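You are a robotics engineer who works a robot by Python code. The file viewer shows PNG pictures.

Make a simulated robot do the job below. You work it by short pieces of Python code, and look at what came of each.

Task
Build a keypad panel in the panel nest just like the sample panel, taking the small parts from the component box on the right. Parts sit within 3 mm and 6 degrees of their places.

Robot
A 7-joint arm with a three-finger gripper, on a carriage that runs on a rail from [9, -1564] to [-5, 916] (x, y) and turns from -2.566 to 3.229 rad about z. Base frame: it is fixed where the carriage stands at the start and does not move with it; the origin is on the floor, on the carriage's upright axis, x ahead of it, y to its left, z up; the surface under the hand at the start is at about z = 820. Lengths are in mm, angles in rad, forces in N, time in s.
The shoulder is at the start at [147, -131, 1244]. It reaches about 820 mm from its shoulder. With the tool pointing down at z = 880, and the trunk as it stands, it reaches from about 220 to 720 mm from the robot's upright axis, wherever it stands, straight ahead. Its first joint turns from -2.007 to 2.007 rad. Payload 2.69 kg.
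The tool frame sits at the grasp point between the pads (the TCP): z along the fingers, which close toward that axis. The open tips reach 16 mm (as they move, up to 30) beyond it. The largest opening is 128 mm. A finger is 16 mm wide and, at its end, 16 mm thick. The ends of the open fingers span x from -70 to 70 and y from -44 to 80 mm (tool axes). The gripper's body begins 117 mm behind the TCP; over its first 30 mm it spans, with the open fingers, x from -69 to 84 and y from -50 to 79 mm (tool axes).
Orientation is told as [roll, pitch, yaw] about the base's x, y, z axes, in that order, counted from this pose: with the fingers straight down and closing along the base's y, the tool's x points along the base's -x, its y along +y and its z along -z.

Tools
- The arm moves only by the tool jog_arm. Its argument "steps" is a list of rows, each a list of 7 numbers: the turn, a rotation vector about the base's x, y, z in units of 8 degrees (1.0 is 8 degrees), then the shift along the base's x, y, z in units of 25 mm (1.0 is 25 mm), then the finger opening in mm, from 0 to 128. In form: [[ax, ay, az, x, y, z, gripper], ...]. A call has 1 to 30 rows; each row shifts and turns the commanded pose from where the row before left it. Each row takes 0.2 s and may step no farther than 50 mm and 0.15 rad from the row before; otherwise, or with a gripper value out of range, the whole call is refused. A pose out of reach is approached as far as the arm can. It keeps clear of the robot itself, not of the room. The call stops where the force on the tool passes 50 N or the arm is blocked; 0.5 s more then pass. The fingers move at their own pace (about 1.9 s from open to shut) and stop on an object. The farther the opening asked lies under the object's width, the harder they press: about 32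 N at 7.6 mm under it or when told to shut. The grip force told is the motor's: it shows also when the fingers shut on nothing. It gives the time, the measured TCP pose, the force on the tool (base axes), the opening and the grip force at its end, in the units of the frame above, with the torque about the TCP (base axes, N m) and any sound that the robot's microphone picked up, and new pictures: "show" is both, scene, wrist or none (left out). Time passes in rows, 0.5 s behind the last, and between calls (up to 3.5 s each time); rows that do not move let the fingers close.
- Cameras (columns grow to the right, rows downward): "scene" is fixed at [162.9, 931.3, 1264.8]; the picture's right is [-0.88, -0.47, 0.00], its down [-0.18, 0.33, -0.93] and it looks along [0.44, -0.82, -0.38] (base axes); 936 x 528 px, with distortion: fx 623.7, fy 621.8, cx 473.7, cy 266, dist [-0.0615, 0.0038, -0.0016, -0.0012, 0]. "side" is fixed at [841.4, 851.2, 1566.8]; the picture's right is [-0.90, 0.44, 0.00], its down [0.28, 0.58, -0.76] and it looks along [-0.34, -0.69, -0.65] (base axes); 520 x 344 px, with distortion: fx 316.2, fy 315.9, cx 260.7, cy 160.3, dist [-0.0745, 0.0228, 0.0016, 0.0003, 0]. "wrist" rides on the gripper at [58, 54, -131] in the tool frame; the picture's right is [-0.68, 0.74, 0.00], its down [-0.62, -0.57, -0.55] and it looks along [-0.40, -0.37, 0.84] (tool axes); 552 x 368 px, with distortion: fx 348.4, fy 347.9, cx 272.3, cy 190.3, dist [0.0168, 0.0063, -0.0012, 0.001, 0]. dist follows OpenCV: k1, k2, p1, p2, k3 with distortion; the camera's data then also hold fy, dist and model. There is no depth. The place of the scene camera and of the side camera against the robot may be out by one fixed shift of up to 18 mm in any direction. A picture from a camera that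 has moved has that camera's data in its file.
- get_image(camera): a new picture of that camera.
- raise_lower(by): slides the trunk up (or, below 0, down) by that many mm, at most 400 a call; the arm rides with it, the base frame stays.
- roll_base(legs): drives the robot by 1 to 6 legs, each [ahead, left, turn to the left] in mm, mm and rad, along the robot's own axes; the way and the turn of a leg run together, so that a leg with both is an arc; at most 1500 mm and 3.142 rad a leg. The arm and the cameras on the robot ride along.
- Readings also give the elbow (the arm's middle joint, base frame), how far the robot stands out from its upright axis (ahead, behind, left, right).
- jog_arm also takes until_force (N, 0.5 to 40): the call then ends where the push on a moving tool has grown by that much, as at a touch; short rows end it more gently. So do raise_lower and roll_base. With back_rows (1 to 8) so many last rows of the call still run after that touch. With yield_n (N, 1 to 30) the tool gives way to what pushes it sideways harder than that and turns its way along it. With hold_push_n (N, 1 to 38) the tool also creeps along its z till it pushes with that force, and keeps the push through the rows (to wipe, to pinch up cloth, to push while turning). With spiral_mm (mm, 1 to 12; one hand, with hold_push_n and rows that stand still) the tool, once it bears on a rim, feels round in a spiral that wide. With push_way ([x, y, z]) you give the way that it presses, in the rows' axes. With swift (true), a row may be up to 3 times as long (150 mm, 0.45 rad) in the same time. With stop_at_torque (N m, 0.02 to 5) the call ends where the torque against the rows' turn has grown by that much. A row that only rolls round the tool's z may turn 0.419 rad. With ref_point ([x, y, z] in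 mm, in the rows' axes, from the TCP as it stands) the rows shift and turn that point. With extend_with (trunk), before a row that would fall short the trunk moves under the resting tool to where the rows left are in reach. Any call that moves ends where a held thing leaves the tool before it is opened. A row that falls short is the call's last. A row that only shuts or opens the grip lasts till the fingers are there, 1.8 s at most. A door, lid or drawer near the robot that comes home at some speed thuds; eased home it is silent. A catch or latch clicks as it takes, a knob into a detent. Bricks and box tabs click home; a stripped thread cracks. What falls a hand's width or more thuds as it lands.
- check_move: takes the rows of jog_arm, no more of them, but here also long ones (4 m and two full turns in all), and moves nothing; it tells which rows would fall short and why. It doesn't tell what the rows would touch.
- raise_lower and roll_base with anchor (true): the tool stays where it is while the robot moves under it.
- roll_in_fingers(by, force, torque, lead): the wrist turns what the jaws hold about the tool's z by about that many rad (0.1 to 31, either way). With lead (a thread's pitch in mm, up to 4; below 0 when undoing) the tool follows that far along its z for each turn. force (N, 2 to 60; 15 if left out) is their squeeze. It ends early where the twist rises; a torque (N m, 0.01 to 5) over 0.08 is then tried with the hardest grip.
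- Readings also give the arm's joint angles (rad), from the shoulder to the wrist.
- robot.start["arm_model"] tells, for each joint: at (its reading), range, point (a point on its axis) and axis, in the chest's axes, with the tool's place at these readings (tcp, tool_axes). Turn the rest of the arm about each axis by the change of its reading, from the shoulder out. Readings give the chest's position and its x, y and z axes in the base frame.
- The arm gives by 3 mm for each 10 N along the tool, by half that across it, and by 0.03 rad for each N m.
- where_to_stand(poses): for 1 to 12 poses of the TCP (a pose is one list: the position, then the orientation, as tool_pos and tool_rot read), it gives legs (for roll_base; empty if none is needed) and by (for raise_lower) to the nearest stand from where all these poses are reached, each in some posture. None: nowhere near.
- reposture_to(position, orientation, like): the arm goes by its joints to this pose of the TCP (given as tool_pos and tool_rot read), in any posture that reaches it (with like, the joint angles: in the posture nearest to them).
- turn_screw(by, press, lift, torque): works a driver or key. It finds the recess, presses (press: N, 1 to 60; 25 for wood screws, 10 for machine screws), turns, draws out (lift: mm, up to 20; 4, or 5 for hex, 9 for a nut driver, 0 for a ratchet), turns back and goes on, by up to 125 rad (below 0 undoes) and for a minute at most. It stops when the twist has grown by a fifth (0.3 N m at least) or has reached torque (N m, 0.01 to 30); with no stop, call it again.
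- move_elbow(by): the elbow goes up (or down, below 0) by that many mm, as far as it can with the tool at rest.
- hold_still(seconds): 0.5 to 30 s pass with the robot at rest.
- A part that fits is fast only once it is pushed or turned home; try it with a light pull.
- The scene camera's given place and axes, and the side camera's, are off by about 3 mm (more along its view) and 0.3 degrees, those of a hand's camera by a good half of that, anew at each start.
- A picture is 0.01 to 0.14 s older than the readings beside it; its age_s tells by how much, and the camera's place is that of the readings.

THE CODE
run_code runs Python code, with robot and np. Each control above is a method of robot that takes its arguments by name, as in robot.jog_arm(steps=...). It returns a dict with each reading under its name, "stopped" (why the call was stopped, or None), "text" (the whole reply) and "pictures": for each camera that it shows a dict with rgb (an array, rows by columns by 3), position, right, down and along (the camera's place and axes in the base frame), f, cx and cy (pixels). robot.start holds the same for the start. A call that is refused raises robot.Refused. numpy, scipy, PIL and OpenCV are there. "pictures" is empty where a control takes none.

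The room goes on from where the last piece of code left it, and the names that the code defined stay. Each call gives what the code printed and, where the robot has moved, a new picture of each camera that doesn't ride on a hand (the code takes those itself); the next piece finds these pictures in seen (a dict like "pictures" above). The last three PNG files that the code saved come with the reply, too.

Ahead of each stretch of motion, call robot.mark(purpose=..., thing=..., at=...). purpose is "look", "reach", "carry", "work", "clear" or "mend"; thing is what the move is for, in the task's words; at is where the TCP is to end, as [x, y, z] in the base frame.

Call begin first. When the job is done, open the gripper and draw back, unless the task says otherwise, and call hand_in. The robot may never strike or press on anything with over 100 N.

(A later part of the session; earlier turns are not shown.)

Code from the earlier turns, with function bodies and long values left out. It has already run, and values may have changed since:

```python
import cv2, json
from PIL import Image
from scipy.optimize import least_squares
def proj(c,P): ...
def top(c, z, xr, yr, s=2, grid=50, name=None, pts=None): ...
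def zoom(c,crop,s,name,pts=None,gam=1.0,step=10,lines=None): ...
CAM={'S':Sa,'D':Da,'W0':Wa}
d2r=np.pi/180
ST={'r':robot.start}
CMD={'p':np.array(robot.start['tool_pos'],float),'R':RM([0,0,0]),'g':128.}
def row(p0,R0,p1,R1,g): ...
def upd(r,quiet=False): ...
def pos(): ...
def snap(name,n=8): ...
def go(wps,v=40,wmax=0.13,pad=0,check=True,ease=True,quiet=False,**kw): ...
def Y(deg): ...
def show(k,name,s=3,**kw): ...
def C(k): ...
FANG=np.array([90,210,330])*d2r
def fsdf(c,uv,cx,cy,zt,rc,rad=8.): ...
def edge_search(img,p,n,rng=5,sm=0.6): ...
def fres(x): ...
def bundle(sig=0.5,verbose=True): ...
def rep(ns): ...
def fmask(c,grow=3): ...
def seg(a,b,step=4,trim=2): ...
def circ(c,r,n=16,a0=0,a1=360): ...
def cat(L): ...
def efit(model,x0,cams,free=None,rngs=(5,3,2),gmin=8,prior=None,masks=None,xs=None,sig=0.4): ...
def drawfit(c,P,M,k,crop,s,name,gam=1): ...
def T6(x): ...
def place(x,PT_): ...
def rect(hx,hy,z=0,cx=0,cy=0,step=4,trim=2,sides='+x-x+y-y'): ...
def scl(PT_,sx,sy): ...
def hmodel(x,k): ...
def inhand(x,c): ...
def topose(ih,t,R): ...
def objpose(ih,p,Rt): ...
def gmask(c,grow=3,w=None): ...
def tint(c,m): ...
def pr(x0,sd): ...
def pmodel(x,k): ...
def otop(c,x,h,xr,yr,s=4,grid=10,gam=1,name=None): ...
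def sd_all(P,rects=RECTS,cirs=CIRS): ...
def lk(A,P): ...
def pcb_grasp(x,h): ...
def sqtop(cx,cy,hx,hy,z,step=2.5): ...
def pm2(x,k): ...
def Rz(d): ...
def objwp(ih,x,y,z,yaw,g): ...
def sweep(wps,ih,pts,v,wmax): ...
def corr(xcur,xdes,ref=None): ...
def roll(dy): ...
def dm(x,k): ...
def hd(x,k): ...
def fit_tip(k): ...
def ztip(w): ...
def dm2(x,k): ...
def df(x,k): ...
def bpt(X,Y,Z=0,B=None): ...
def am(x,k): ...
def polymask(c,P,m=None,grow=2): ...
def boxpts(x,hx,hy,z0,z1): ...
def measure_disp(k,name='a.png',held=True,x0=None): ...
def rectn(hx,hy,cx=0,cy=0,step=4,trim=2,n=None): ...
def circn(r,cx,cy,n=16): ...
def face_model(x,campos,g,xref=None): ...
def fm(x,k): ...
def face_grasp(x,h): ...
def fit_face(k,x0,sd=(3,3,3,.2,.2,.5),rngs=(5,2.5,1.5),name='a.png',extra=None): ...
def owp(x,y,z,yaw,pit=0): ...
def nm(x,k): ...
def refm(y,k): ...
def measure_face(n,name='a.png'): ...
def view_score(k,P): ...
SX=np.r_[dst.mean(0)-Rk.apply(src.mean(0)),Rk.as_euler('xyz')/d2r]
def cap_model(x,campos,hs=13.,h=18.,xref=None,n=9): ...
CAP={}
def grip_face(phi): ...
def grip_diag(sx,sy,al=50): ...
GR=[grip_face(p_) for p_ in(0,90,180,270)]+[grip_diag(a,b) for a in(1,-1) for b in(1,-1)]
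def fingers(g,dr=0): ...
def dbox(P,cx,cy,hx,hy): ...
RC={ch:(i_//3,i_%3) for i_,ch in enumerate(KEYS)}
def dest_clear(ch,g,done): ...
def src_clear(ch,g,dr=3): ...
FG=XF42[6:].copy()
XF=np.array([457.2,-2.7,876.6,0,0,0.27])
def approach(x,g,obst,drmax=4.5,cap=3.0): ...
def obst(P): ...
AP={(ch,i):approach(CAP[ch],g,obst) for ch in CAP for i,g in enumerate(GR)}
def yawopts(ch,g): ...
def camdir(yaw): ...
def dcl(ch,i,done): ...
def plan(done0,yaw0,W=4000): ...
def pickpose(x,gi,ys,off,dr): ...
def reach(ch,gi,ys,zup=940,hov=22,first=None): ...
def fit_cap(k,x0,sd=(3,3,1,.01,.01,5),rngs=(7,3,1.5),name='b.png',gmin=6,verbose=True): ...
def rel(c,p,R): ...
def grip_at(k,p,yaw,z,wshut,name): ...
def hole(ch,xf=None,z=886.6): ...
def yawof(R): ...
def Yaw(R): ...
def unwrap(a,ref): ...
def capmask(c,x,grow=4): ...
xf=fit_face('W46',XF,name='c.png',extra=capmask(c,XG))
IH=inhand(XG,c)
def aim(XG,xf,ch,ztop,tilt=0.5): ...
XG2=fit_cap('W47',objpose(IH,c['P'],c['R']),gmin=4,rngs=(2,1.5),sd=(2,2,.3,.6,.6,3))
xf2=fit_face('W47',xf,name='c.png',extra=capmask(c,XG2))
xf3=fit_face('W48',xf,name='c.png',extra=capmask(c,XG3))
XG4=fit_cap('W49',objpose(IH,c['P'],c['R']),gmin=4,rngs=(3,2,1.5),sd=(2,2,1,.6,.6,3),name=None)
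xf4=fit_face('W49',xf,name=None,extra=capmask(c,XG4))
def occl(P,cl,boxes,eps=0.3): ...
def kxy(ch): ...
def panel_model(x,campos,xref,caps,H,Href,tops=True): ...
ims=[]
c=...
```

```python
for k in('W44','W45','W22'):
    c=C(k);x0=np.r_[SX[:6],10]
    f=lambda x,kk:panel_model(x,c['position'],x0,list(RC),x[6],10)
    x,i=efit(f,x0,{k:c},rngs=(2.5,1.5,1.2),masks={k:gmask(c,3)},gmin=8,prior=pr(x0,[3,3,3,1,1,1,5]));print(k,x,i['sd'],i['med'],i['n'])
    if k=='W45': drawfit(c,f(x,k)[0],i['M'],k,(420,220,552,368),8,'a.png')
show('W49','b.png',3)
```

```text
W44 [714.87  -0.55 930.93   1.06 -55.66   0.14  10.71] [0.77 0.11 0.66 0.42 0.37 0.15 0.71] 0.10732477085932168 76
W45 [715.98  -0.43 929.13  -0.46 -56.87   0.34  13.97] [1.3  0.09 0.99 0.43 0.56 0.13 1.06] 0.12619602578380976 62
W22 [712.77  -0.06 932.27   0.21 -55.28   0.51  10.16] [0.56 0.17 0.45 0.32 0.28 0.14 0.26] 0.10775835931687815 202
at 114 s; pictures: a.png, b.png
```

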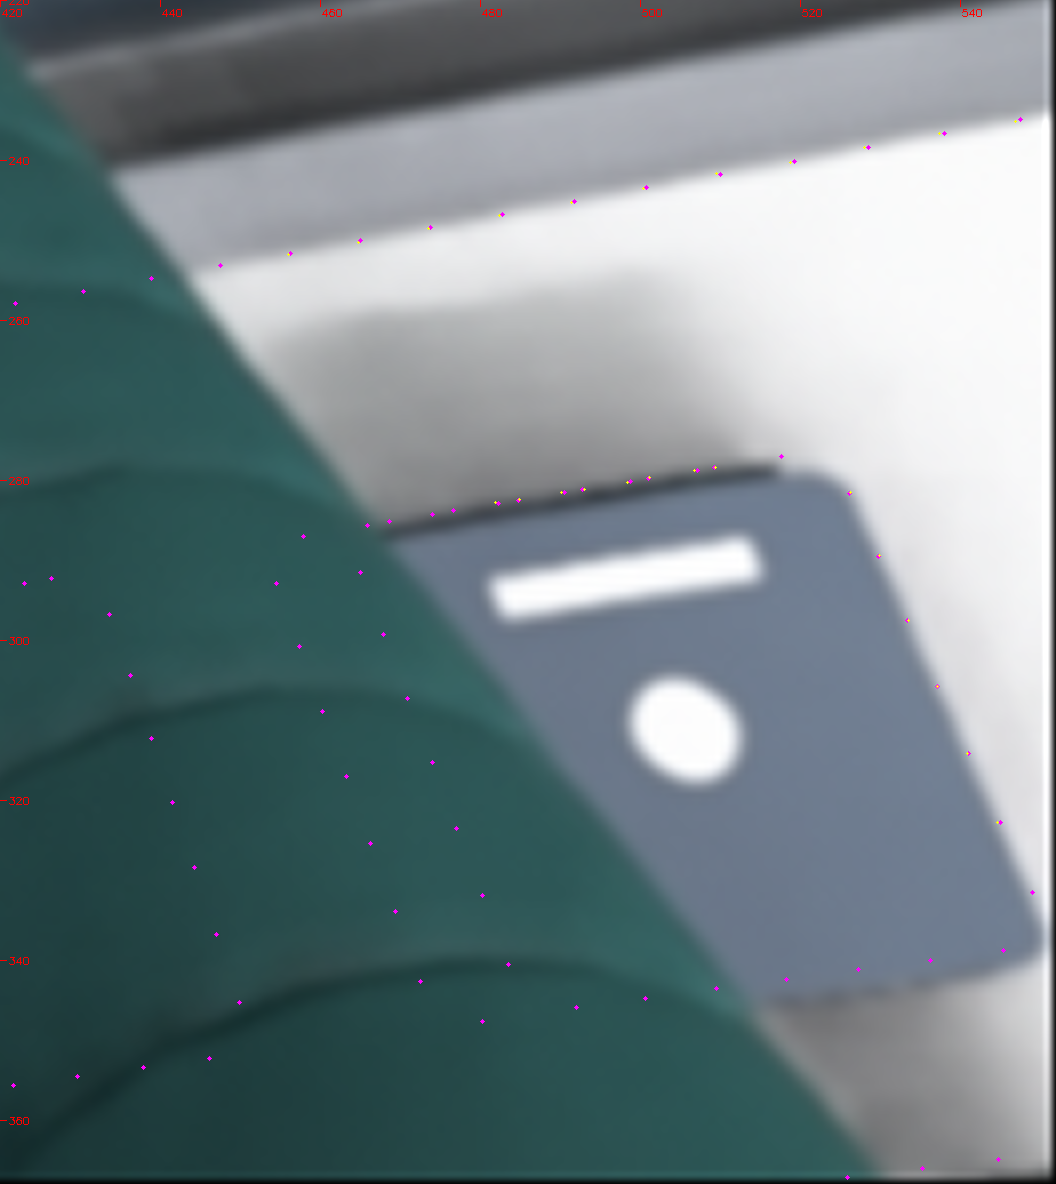

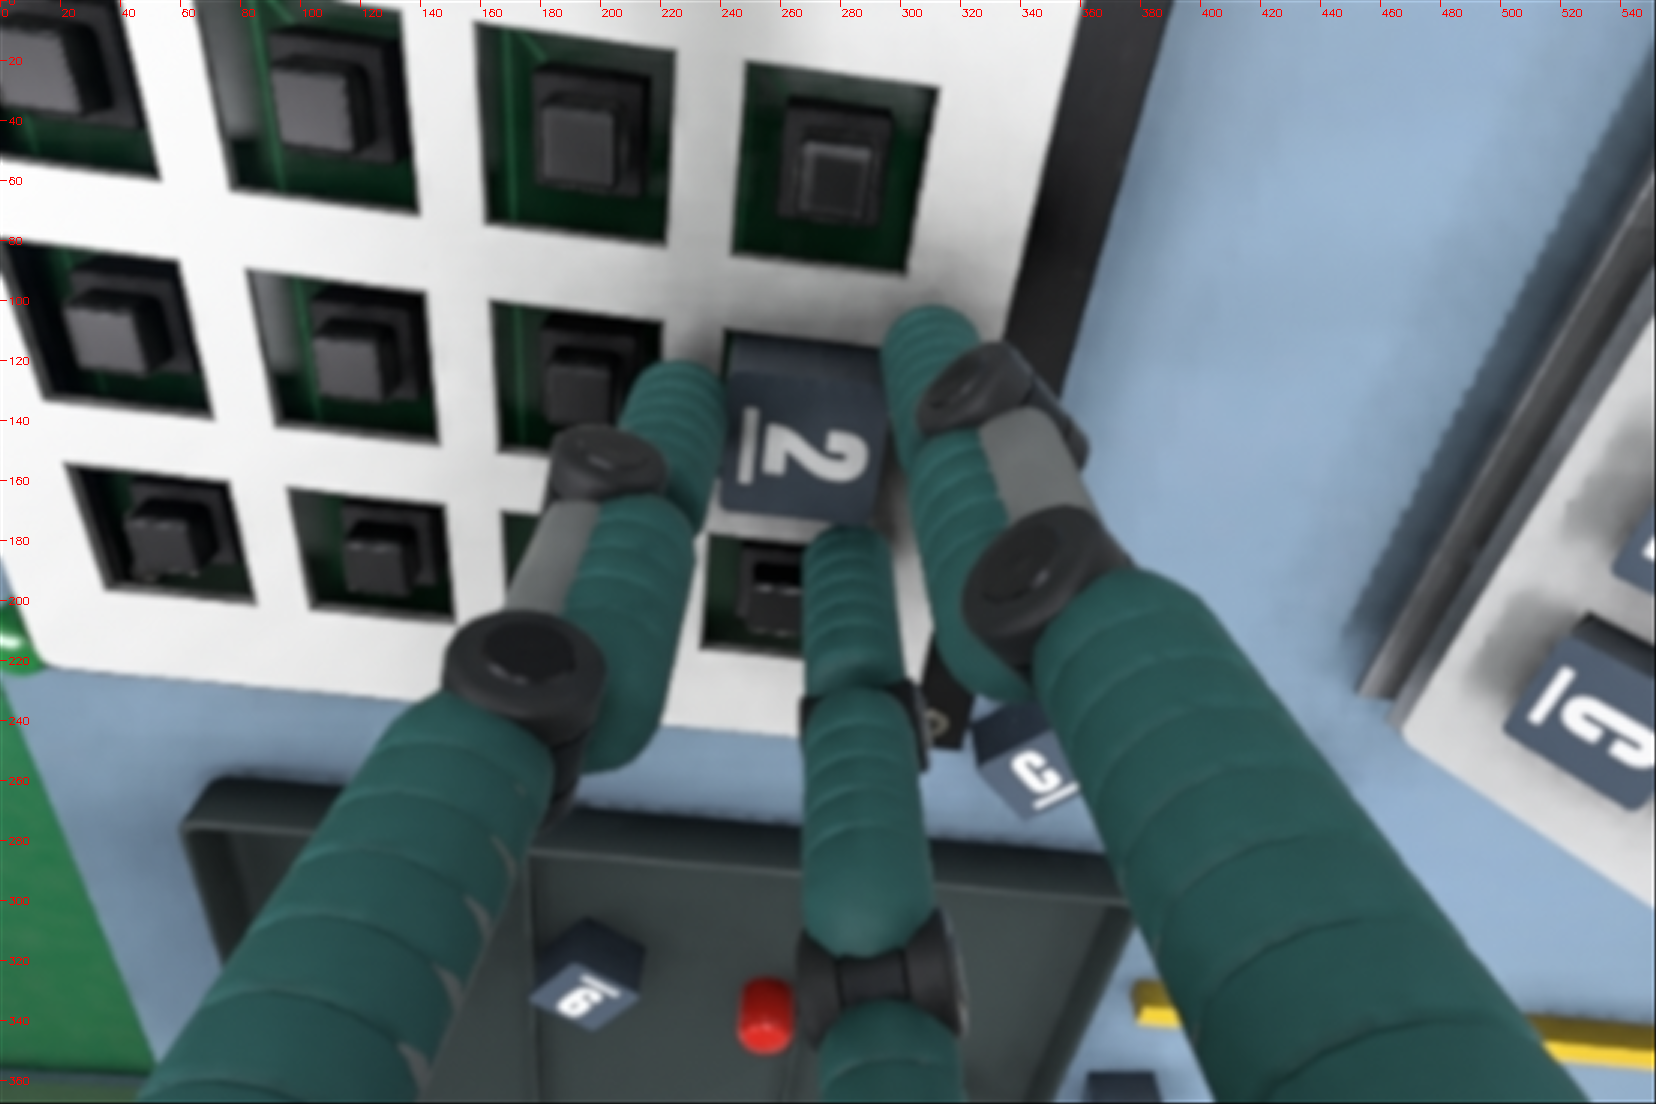

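```python
ims=[otop(C(k),x,0,(-75,75),(-115,0),s=6,grid=0,gam=0.5) for k,x in(('W48',xf3),('W49',xf4))]
d=np.clip(128+3*(ims[1].astype(float)-ims[0]),0,255).astype(np.uint8)
Image.fromarray(np.hstack(ims+[d])).save('a.png')
print(C('W48')['position']-xf3[:3],C('W49')['position']-xf4[:3])
```

```text
[ 50.44  22.09 162.  ] [ 50.54  22.55 163.61]
at 114 s; pictures: none, as the robot has not moved
```

```python
import os;print(os.getcwd(),ims[0].shape,d.shape)
Image.fromarray(np.hstack(ims+[d])).save('cmp.png')
```

```text
/workdir/runs/start0 (900, 690, 3) (900, 690, 3)
at 114 s; pictures: none, as the robot has not moved
```

View /workdir/runs/start0/cmp.png

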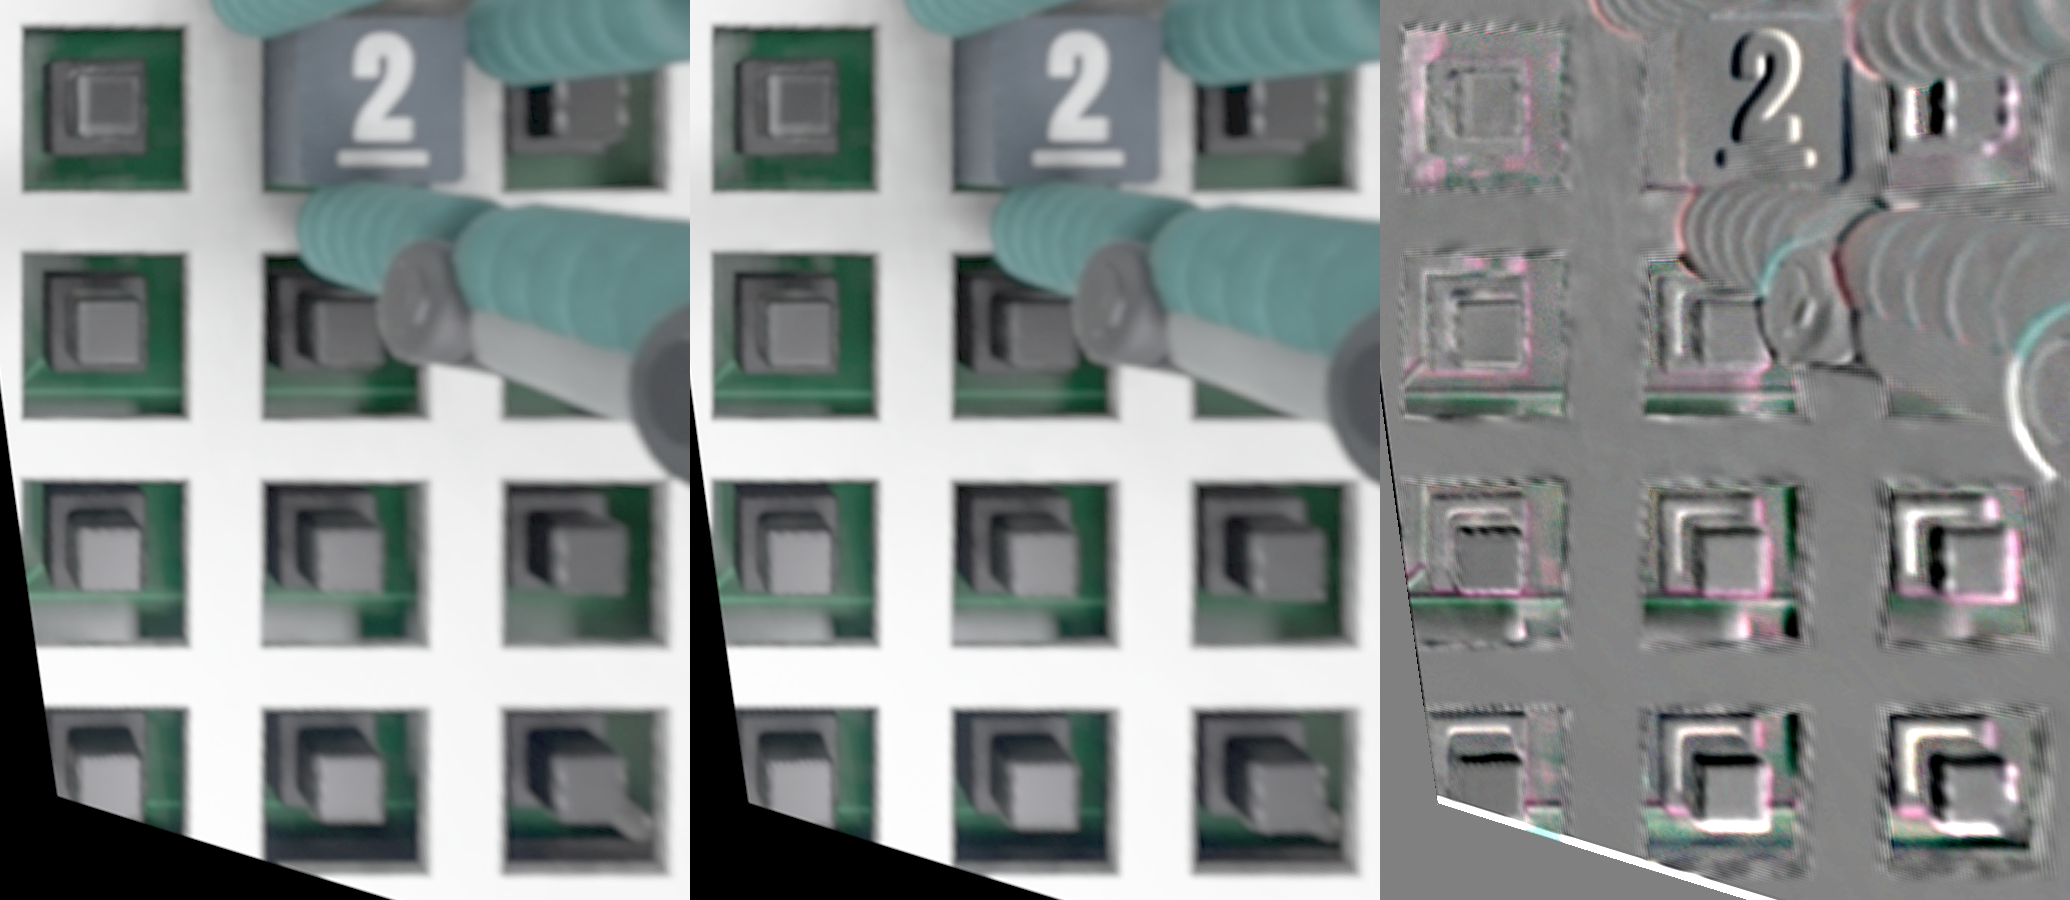

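```python
P_=plan(['2'],-40,W=6000);print(P_[0])
for s in P_[1]: print(s[0],GR[s[1]]['kind'],[float(v) for v in s[1:]],round(camdir(s[2])),round(camdir(s[3])))
```

```text
28.444450445070252
7 diag-1+1 [6.0, -62.0, 42.6, 9.0, 1.8] 76 -179
5 face180 [2.0, 70.1, 90.3, 4.7, 4.4] -152 -132
. diag+1+1 [4.0, 126.7, -42.1, 1.2, 4.3] -95 96
8 diag+1+1 [4.0, -91.2, -42.1, 1.1, 4.3] 47 96
9 face270 [3.0, -65.4, 60.3, 3.6, 4.4] 73 -162
6 diag-1+1 [6.0, 22.0, -77.4, 0.8, 4.3] 160 61
0 diag+1+1 [4.0, -98.2, 77.9, 0.8, 4.3] 40 -144
3 diag-1+1 [6.0, 86.2, 42.6, 0.8, 4.3] -136 -179
4 diag-1-1 [7.0, 37.7, 137.9, 0.8, 4.3] 176 -84
C diag+1+1 [4.0, 93.3, -42.1, 0.8, 4.3] -129 96
1 diag-1-1 [7.0, 2.9, 137.9, 0.8, 4.3] 141 -84
at 114 s; pictures: none, as the robot has not moved
```

```python
DONE=['2'];ST['n']=50
def nsnap():
    k='W%d'%ST['n'];ST['n']+=1;snap(k);return k
def leave_to(pgoal,yaw,w,name,dz0,wrel,zat,rise=16,ztr=945,vmax=45,near=None):
    """unload by dz0, open to wrel, rise clear, then go on to the hover pose pgoal"""
    p0=CMD['p']+[0,0,dz0];y0=ST['yaw']=unwrap(Yaw(CMD['R']),ST['yaw']);g0=CMD['g'];off=ST.get('off',np.zeros(3))
    robot.mark(purpose='clear',thing=ST['held'],at=(p0+[0,0,rise]).tolist())
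    rows=[row(CMD['p'],CMD['R'],p0,CMD['R'],g0),[0,0,0,0,0,0,g0],[0,0,0,0,0,0,wrel],[0,0,0,0,0,0,wrel]]
    r=upd(robot.jog_arm(steps=rows));CMD['p']=p0;CMD['g']=wrel
    assert r['width']>wrel-1.5 and not r['stopped'],'not open'
    pg=np.array(pgoal,float);d=pg[:2]-p0[:2];L=np.linalg.norm(d);u=d/L
    robot.mark(purpose='reach',thing=name,at=[float(pg[0]),float(pg[1]),float(zat)])
    wps=[(p0+[0,0,rise],None,None),(np.r_[p0[:2]+u*min(30,L*.2),ztr],Y(y0+(yaw-y0)*.1),w),(np.r_[pg[:2]-u*min(35,L*.2),ztr-(12 if L>200 else 0)],Y(y0+(yaw-y0)*.93),w),(pg,Y(yaw),w)]
    r=go(wps,v=vmax,wmax=0.145);ST['yaw']=yaw;return r
ST['yaw']=-40;ST['held']='keycap 2'
p,yaw,w,zh=reach('7',6,-62);print(p,yaw,w,zh,AP['7',6])
r=leave_to([p[0],p[1],zh],yaw,w,'keycap 7',-2.6,39,861)
k=nsnap();show(k,'a.png',3);x0=CAP['7'].copy();x0[2]=837.3;XC=fit_cap(k,x0,gmin=4)
```

```text
[ 499.09 -587.38] -61.99333019153488 37.4324463996843 889.2 (np.float64(1.8320644993908104), np.float64(3.0), array([4., 1.]))
t 115.0 pos [520.1, -59.1, 909.9] rpy [ -1.32  -0.52 -40.57] F [0.0, -0.4, -0.4] T [-0.01, 0.0, -0.01] w 38.8 gf 0.0 stop None
   > mean force: [-0.12, -0.05, 0.3]
   > joints allow a turn about the tool's z of: [1.92, -4.189]
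t 118.5 pos [500.2, -588.9, 888.4] rpy [  0.06   0.4  -62.11] F [0.0, -0.4, 0.3] T [-0.01, 0.0, -0.01] w 37.3 gf 0.1 stop None
   > joints allow a turn about the tool's z of: [2.443, -3.491]
    err [ 1.11 -1.52 -0.8 ] [ 0.38  0.14 -0.12] q [1.386, -1.063, 0.88, 1.482, -0.236, 0.916, 0.517] chest z 1153.1
cap [ 498.23 -585.93  836.64   -0.     -0.   -104.41] sd [0.09 0.2  0.52 0.01 0.01 0.32] med 0.1 n 58
at 118 s; pictures: scene, side, a.png, b.png
```

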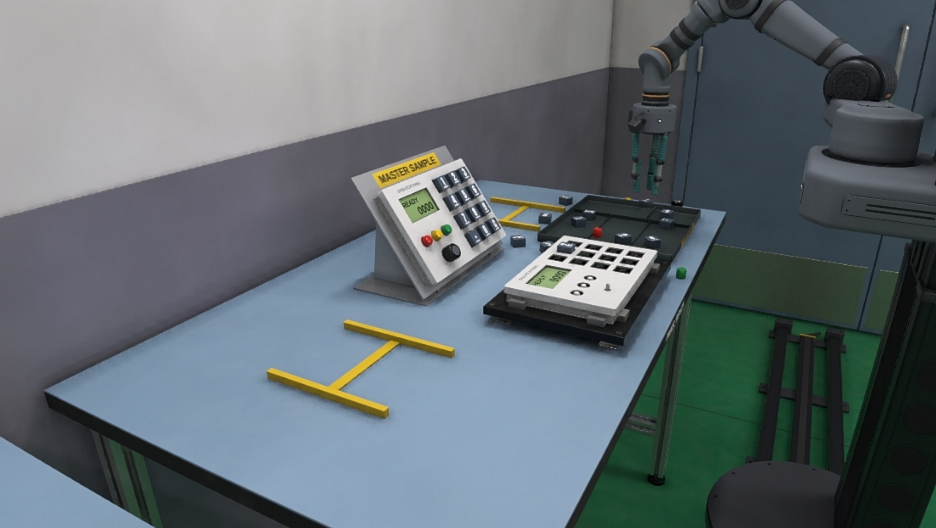

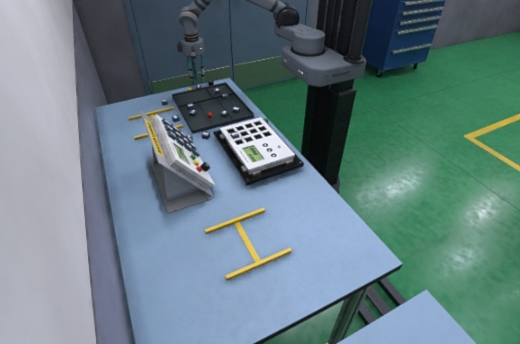

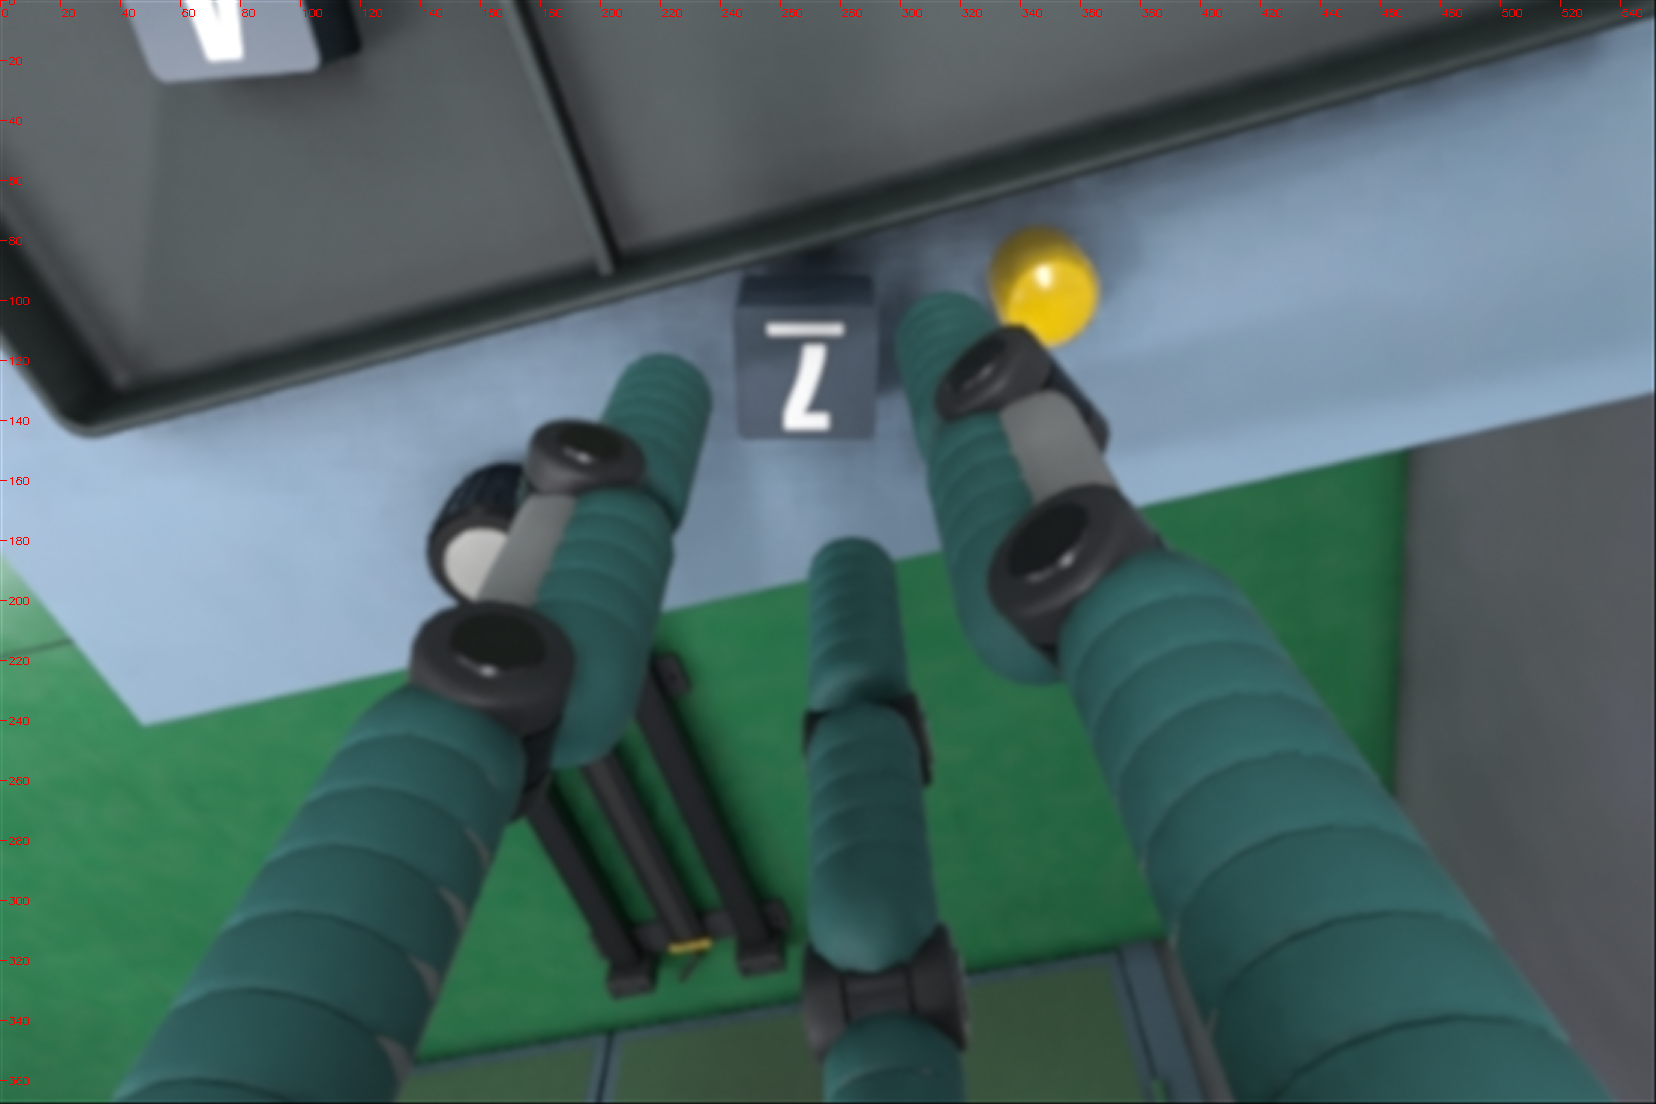

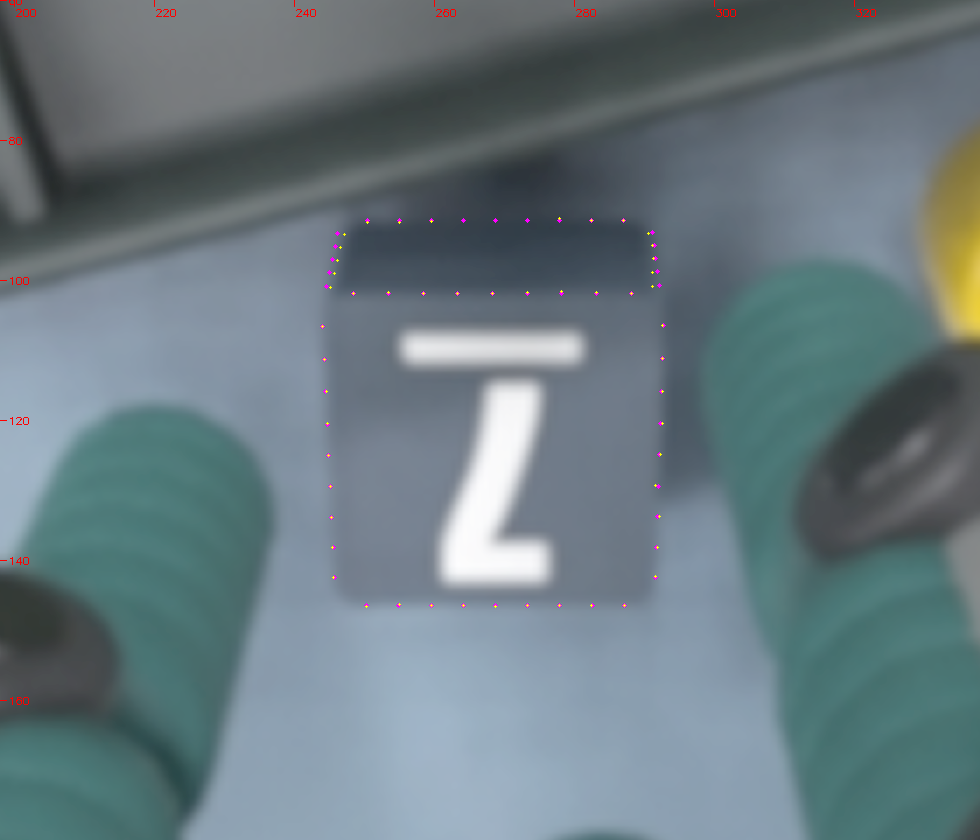

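```python
c=C(k)
xs=np.linspace(440,560,25);P=np.c_[xs,np.full(25,-564.),np.full(25,838.)];u=proj(c,P);n=proj(c,P+[0,-1,0])-u;n/=np.linalg.norm(n,axis=1,keepdims=True)
im=top(c,838,(455,560),(-625,-545),s=10,grid=5,name=None);im=(255*(im/255.)**0.6).astype(np.uint8)
cu=ST['cur'];p,yaw,w=pickpose(XC,6,cu['ys'],cu['off'],cu['dr']);print(p,yaw,w)
a=(yaw+90+np.array([0,120,240]))*d2r;e=np.c_[np.cos(a),np.sin(a)];F=p+e*(w/2+8);print(F)
for q in F: cv2.circle(im,(int((-545-q[1])*10),int((560-q[0])*10)),80,(255,0,255),1)
Image.fromarray(im).save('a.png')
```

```text
[ 500.29 -588.35] -62.06458071089021 37.4324463996843
[[ 523.9  -575.83]
 [ 477.65 -574.17]
 [ 499.33 -615.05]]
at 118 s; pictures: a.png
```

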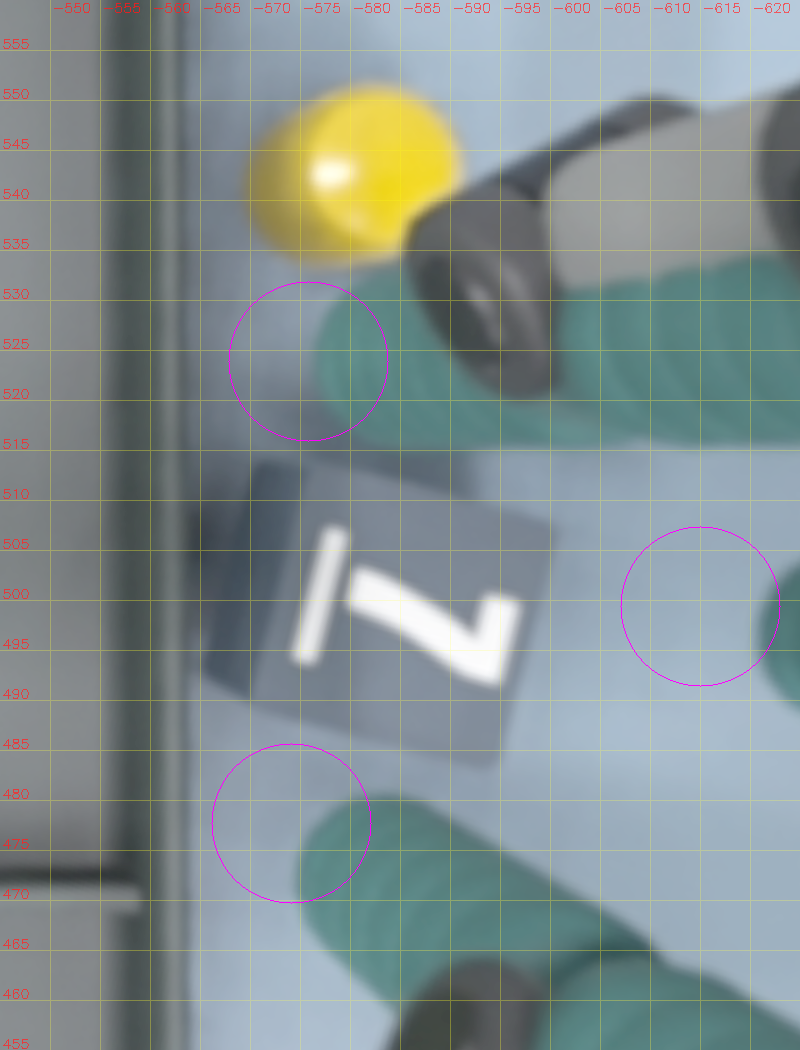

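```python
def take(k,XC,p,yaw,ztop,name,depth=6.5):
    r=grip_at(k,p,yaw,ztop-depth+30.2,20,name);assert not r['stopped'] and 28<r['width']<36,'grip?'
    ST['held']=name;k2=nsnap();c=C(k2)
    x0=XC.copy();x0[:2]=c['P'][:2]-Rz(XC[5])[:2,:2]@GR[ST['cur']['gi']]['c'];x0[2]=ztop+c['P'][2]-(ztop-depth+30.2)
    xg=fit_cap(k2,x0,gmin=4,sd=(3,3,.5,.01,.01,8),rngs=(6,4,2.5,1.5),name='b.png');ih=inhand(xg,c);print('in hand',ih[0],'turned',xg[5]-XC[5]);return ih
r_=take(k,XC,p+[0.6,0],yaw,837.,'keycap 7');IH=r_
```

```text
t 120.1 pos [498.1, -587.2, 859.8] rpy [ -0.06  -0.29 -61.99] F [0.2, 0.7, 0.4] T [-0.01, 0.01, 0.04] w 37.3 gf 0.1 stop None
   > joints allow a turn about the tool's z of: [2.443, -3.491]
    err [-1.66 -0.95 -1.66] [ 0.08  0.08 -0.07] q [1.395, -1.082, 0.937, 1.496, -0.22, 0.824, 0.56] chest z 1153.0
t 121.1 pos [498.3, -587.2, 859.7] rpy [ -0.06  -0.29 -61.99] F [1.2, 0.0, -0.7] T [-0.04, 0.0, 0.04] w 32.4 gf 32.2 stop None
   > mean force: [0.22, -0.09, 0.06]
   > joints allow a turn about the tool's z of: [2.443, -3.491]
cap [ 497.4  -586.44  836.56   -0.     -0.   -105.46] sd [0.13 0.19 0.44 0.01 0.01 0.44] med 0.18 n 37
in hand [ 1.78 -1.13 23.67] turned -1.056733291663619
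at 121 s; pictures: scene, side, b.png
```

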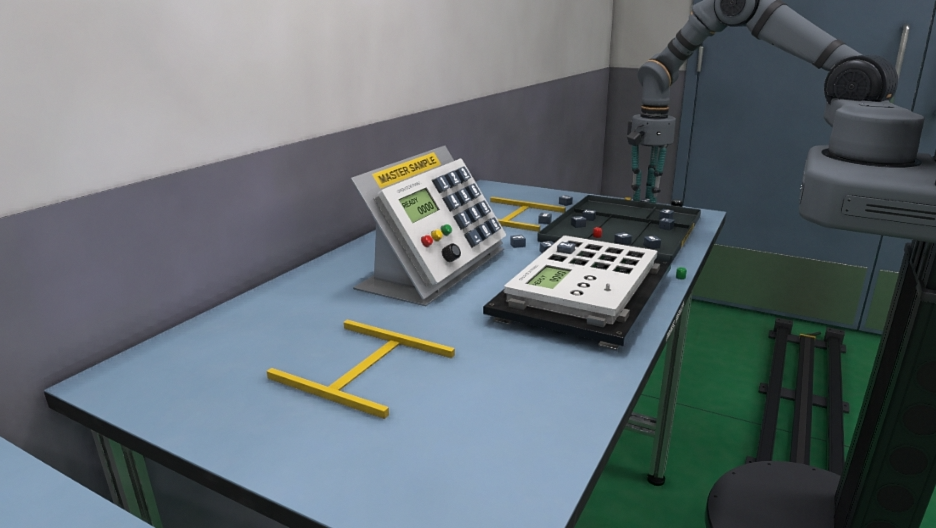

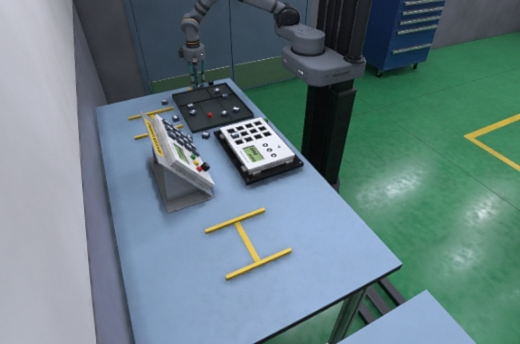

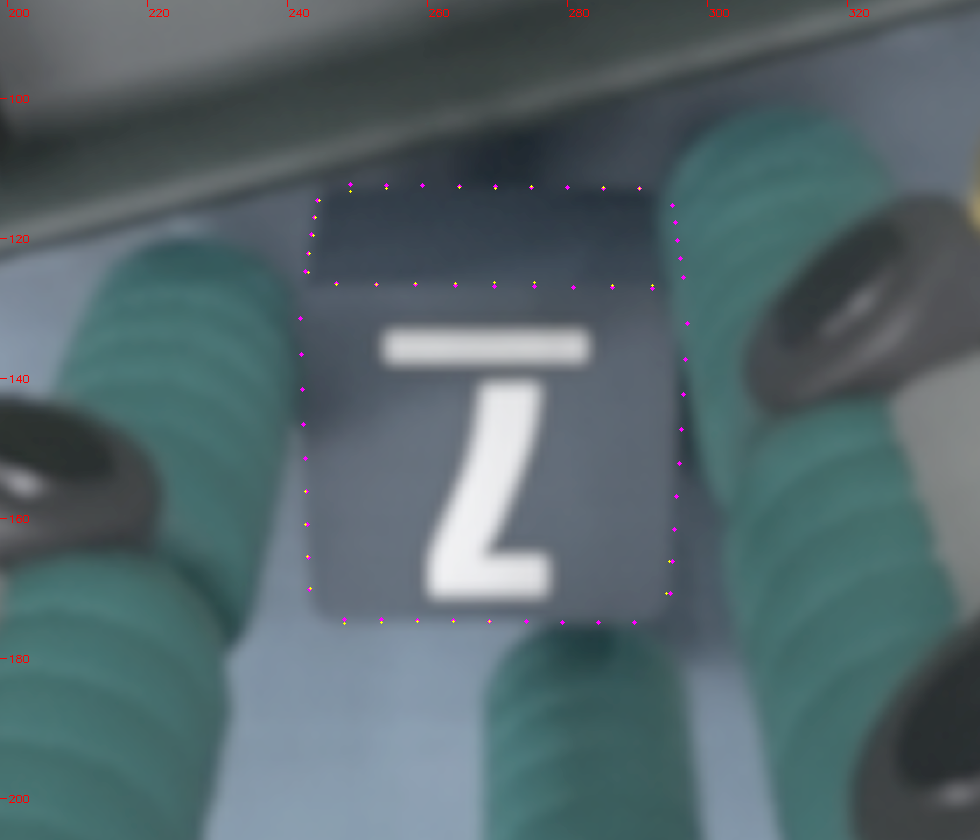

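```python
ST['off']=np.array([0.8,1.1,0.5])
def fit_panel(k,x0,extra=None,name='c.png',sd=(3,3,3,.2,.2,.5)):
    c=C(k);f=lambda x,kk:panel_model(x,c['position'],x0,DONE,10.2,10.2,tops=False)
    m=gmask(c,2)
    if extra is not None: m=m|extra
    x,i=efit(f,x0,{k:c},rngs=(5,2.5,1.5),masks={k:m},gmin=10,prior=pr(x0,sd));print('face',x,i['sd'],round(i['med'],2),i['n'])
    if name: drawfit(c,panel_model(x,c['position'],x,DONE,10.2,10.2)[0],i['M'],k,(0,0,552,368),2.5,name)
    return x
def carry_to(xobj,ih,ypref,name,lift=35,ztr=None,zend=None):
    t,R=T6(xobj);pt,Rt=topose(ih,t,R);yp=unwrap(Yaw(Rt),ypref);pt=pt+ST['off']
    p0=CMD['p'].copy();y0=ST['yaw']=unwrap(Yaw(CMD['R']),ST['yaw']);d=pt[:2]-p0[:2];L=np.linalg.norm(d);u=d/L
    ztr=ztr or 941;f1=min(45,L*.25)/L
    robot.mark(purpose='carry',thing=name,at=[float(pt[0]),float(pt[1]),float(zend or pt[2]-13)])
    wps=[(p0+[0,0,lift],None,None),(np.r_[p0[:2]+d*f1,ztr-4],Y(y0+(yp-y0)*max(f1,.15)),None),(np.r_[pt[:2]-u*6,ztr],Y(yp),None),(pt,Y(yp),None)]
    r=go(wps,v=45,wmax=0.145);ST['yaw']=yp;return r
def look_cap(ch,ih):
    k=nsnap();c=C(k);x0=objpose(ih,c['P'],c['R'])
    xg=fit_cap(k,x0,gmin=4,rngs=(3,2,1.5),sd=(2,2,.3,.6,.6,3));xf=fit_panel(k,XF,extra=capmask(c,xg))
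    t,R=T6(xg);h=hole(ch,xf);print('in hand',inhand(xg,c)[0],'foot-hole',(t+R@[0,0,-18]-h[:3])[:2],'top over face',xg[2]-xf[2],'yaw',xg[5]-xf[5])
    ST['off']=CMD['p']-(c['P']-(xf[:3]-XF[:3]));print('off',ST['off'])
    a=np.array([c['P']+c['R']@np.array([np.cos(t_),np.sin(t_),0])*(c['w']/2+8) for t_ in FANG]);Fc=((a-t)@R)[:,:2]
    cl=[(o,round(float(dbox(Fc,-38*(RC[o][0]-RC[ch][0]),-40*(RC[o][1]-RC[ch][1]),13,13).min()-8),1)) for o in DONE];print('finger room',[v for v in cl if v[1]<6])
    return k,xg,xf
r=carry_to(hole('7',z=900),IH,42.6,'keycap 7');k,XG,xf=look_cap('7',IH)
```

```text
t 125.0 pos [440.0, -18.7, 924.5] rpy [ 0.34  0.29 43.89] F [0.1, -0.9, -0.1] T [-0.02, 0.0, 0.01] w 32.4 gf 32.4 stop None
   > joints allow a turn about the tool's z of: [3.142, -2.967]
    err [ 0.49 -1.6   0.32] [0.05 0.44 0.17] q [0.569, -1.545, 0.833, 1.398, -0.281, 1.072, -0.084] chest z 1150.7
cap [438.9  -20.34 900.9   -5.43   1.52  -0.88] sd [0.17 0.15 0.38 1.6  0.38 0.81] med 0.11 n 35
face [457.97  -3.16 876.74   0.14  -0.05   0.35] [0.05 0.04 0.07 0.03 0.06 0.03] 0.24 307
in hand [ 1.58 -1.04 23.53] foot-hole [-0.68 -1.37] top over face 24.157996201442415 yaw -1.2285150221042382
off [ 0.76  0.95 -0.11]
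finger room []
at 125 s; pictures: scene, side, b.png, c.png
```

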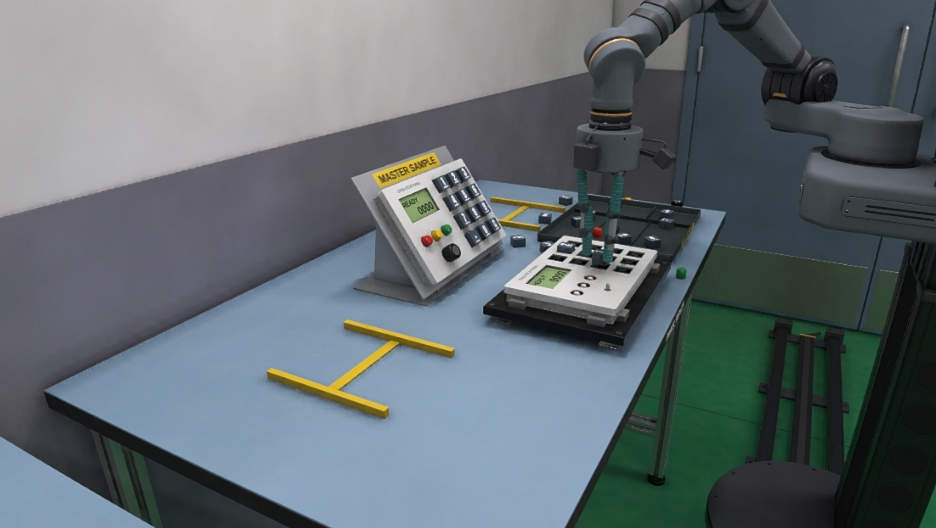

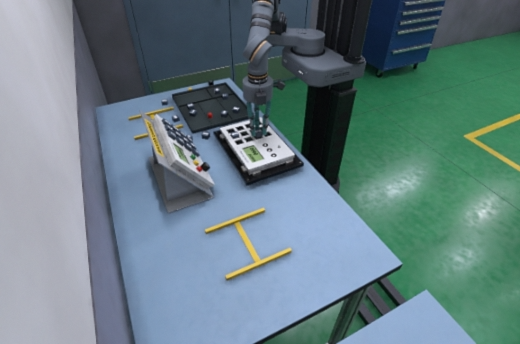

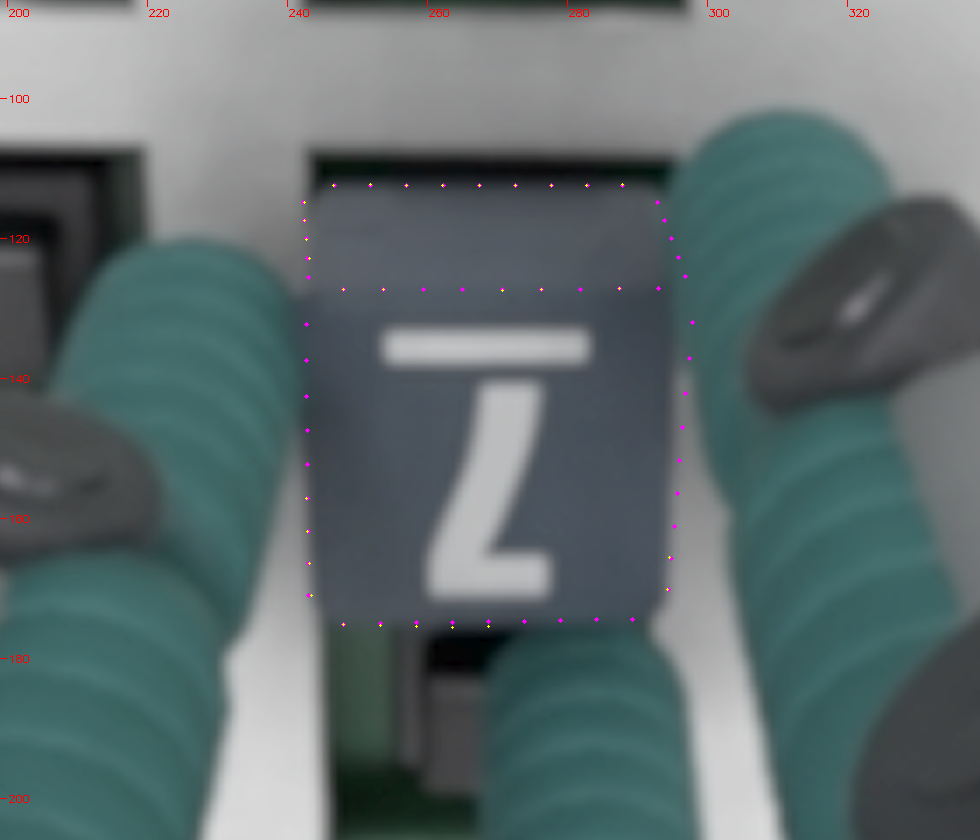

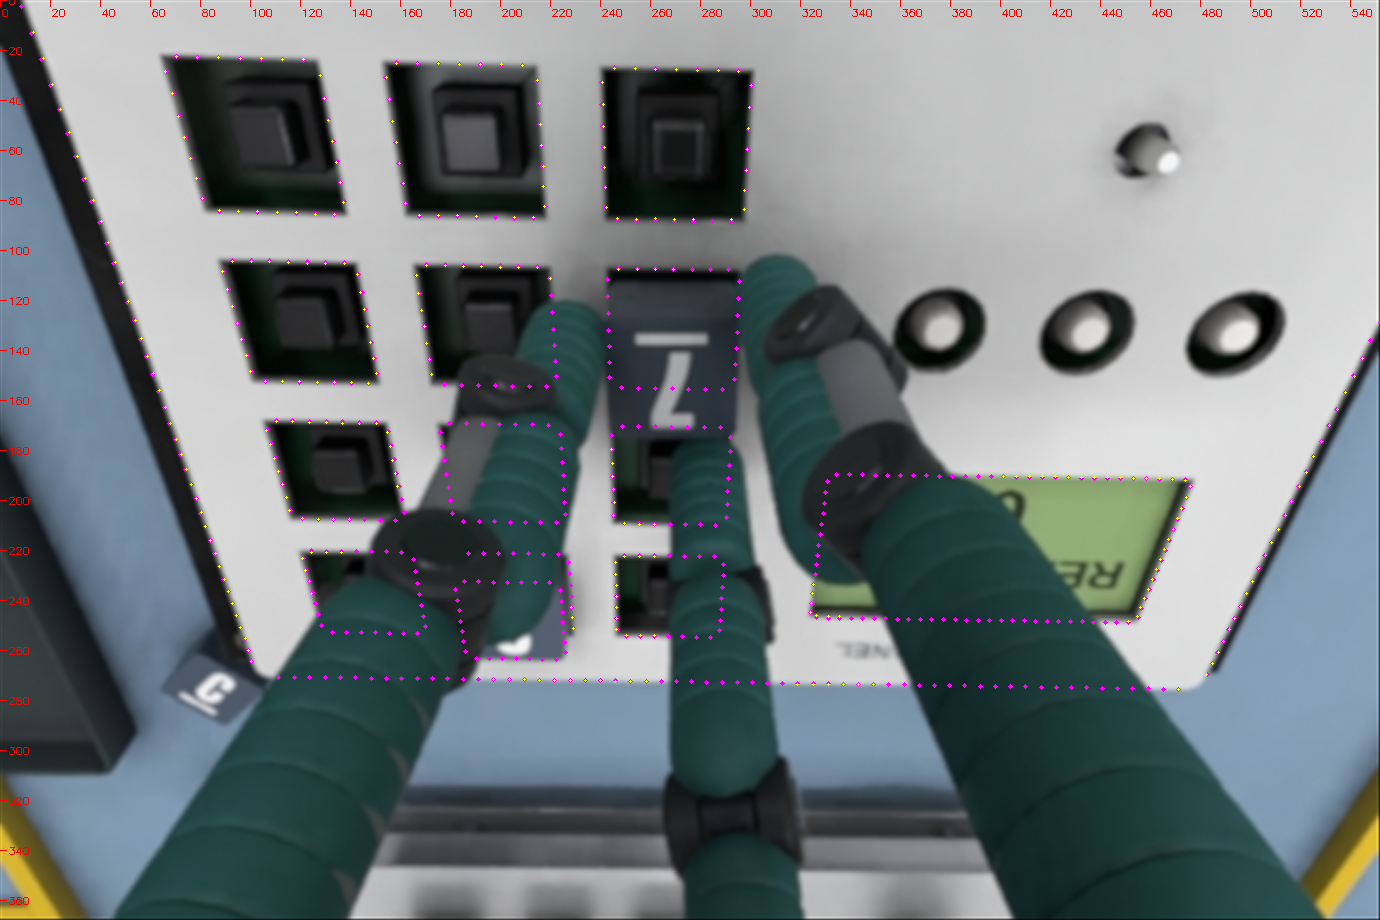

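```python
from scipy.ndimage import map_coordinates,gaussian_filter
def gray(c): return c['rgb'].astype(float).mean(2)
def track(kref,xref,k,x0,sd=(3,3,.3,.01,.01,6),hs=11.7):
    g=np.arange(-hs,hs+.01,.45);A,B=np.meshgrid(g,g);Q=np.c_[A.ravel(),B.ravel(),0*A.ravel()]
    def samp(c,I,x):
        t,R=T6(x);u=proj(c,Q@R.T+t);v=map_coordinates(I,[u[:,1],u[:,0]],order=3,mode='nearest').reshape(A.shape)
        v=gaussian_filter(v,s_)-gaussian_filter(v,6);return (v/v.std()).ravel()
    cr,c=C(kref),C(k);Ir,I=gray(cr),gray(c);x=np.array(x0,float);x0=x.copy();sd=np.array(sd)
    for s_ in(3.5,1.5,.8):
        T=samp(cr,Ir,xref)
        s=least_squares(lambda z:np.r_[(samp(c,I,z)-T)/1.5,(z-x0)/sd],x,x_scale=np.minimum(sd,1),diff_step=None);x=s.x
    return x,np.corrcoef(samp(c,I,x),T)[0,1]
for kk in('W51','W52'):
    c=C(kk);x,q=track('W50',XC,kk,objpose(IH,c['P'],c['R']));print(kk,x,q,inhand(x,c)[0],inhand(x,c)[1][:2,0])
    x,q=track('W50',XC,kk,objpose(IH,c['P'],c['R']),sd=(3,3,3,.01,.01,6));print('   free z',x,q,inhand(x,c)[0])
print(IH[0],IH[1][:2,0],k)
```

```text
W51 [ 497.06 -586.53  836.41   -0.     -0.   -104.45] 0.9958494409186702 [ 1.87 -1.47 23.83] [-0.74 -0.67]
   free z [ 496.95 -586.96  835.5    -0.     -0.   -104.49] 0.9965296012944117 [ 1.54 -1.77 24.74]
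W52 [439.02 -20.83 900.6   -0.12   0.67   1.53] 0.9926250228053827 [ 1.83 -1.47 23.83] [-0.74 -0.67]
   free z [439.47 -20.82 899.65  -0.12   0.67   1.49] 0.9933583646283487 [ 1.5  -1.78 24.78]
[ 1.78 -1.13 23.67] [-0.73 -0.69] W52
at 125 s; pictures: none, as the robot has not moved
```

```python
def fing_xy(c,x):
    t,R=T6(x);a=np.array([c['P']+c['R']@np.r_[np.array([np.cos(t_),np.sin(t_)])*(c['w']/2+8),27] for t_ in FANG]);return ((a-t)@R)[:,:2]
c=C('W52');x,q=track('W50',XC,'W52',objpose(IH,c['P'],c['R']));Fc=fing_xy(c,x);print(np.degrees(FANG),Fc,dbox(Fc,0,0,13,13)-8)
Fc=fing_xy(C('W47'),XG2);print(Fc,dbox(Fc,0,0,13,13)-8)
ims=[]
for kk in('W50','W52'):
    c=C(kk);L=[];th=np.linspace(0,2*np.pi,40)
    for t_ in FANG:
        for z in(ztip(c['w'])-2.25,ztip(c['w'])-15):
            L.append(proj(c,c['P']+(np.c_[np.cos(t_)*(c['w']/2+8)+8*np.cos(th),np.sin(t_)*(c['w']/2+8)+8*np.sin(th),np.full(40,z)])@c['R'].T))
    ims.append(zoom(c,(190,85,340,225),6,None,lines=L,gam=.7))
Image.fromarray(np.hstack(ims)).save('a.png')
```

```text
[ 90. 210. 330.] [[-15.92  20.22]
 [ 24.02   7.49]
 [ -6.97 -20.73]] [-0.21  3.02 -0.27]
[[ 18.96  17.43]
 [ 11.2  -23.72]
 [-20.59   3.58]] [-0.57  2.72 -0.41]
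at 125 s; pictures: a.png
```

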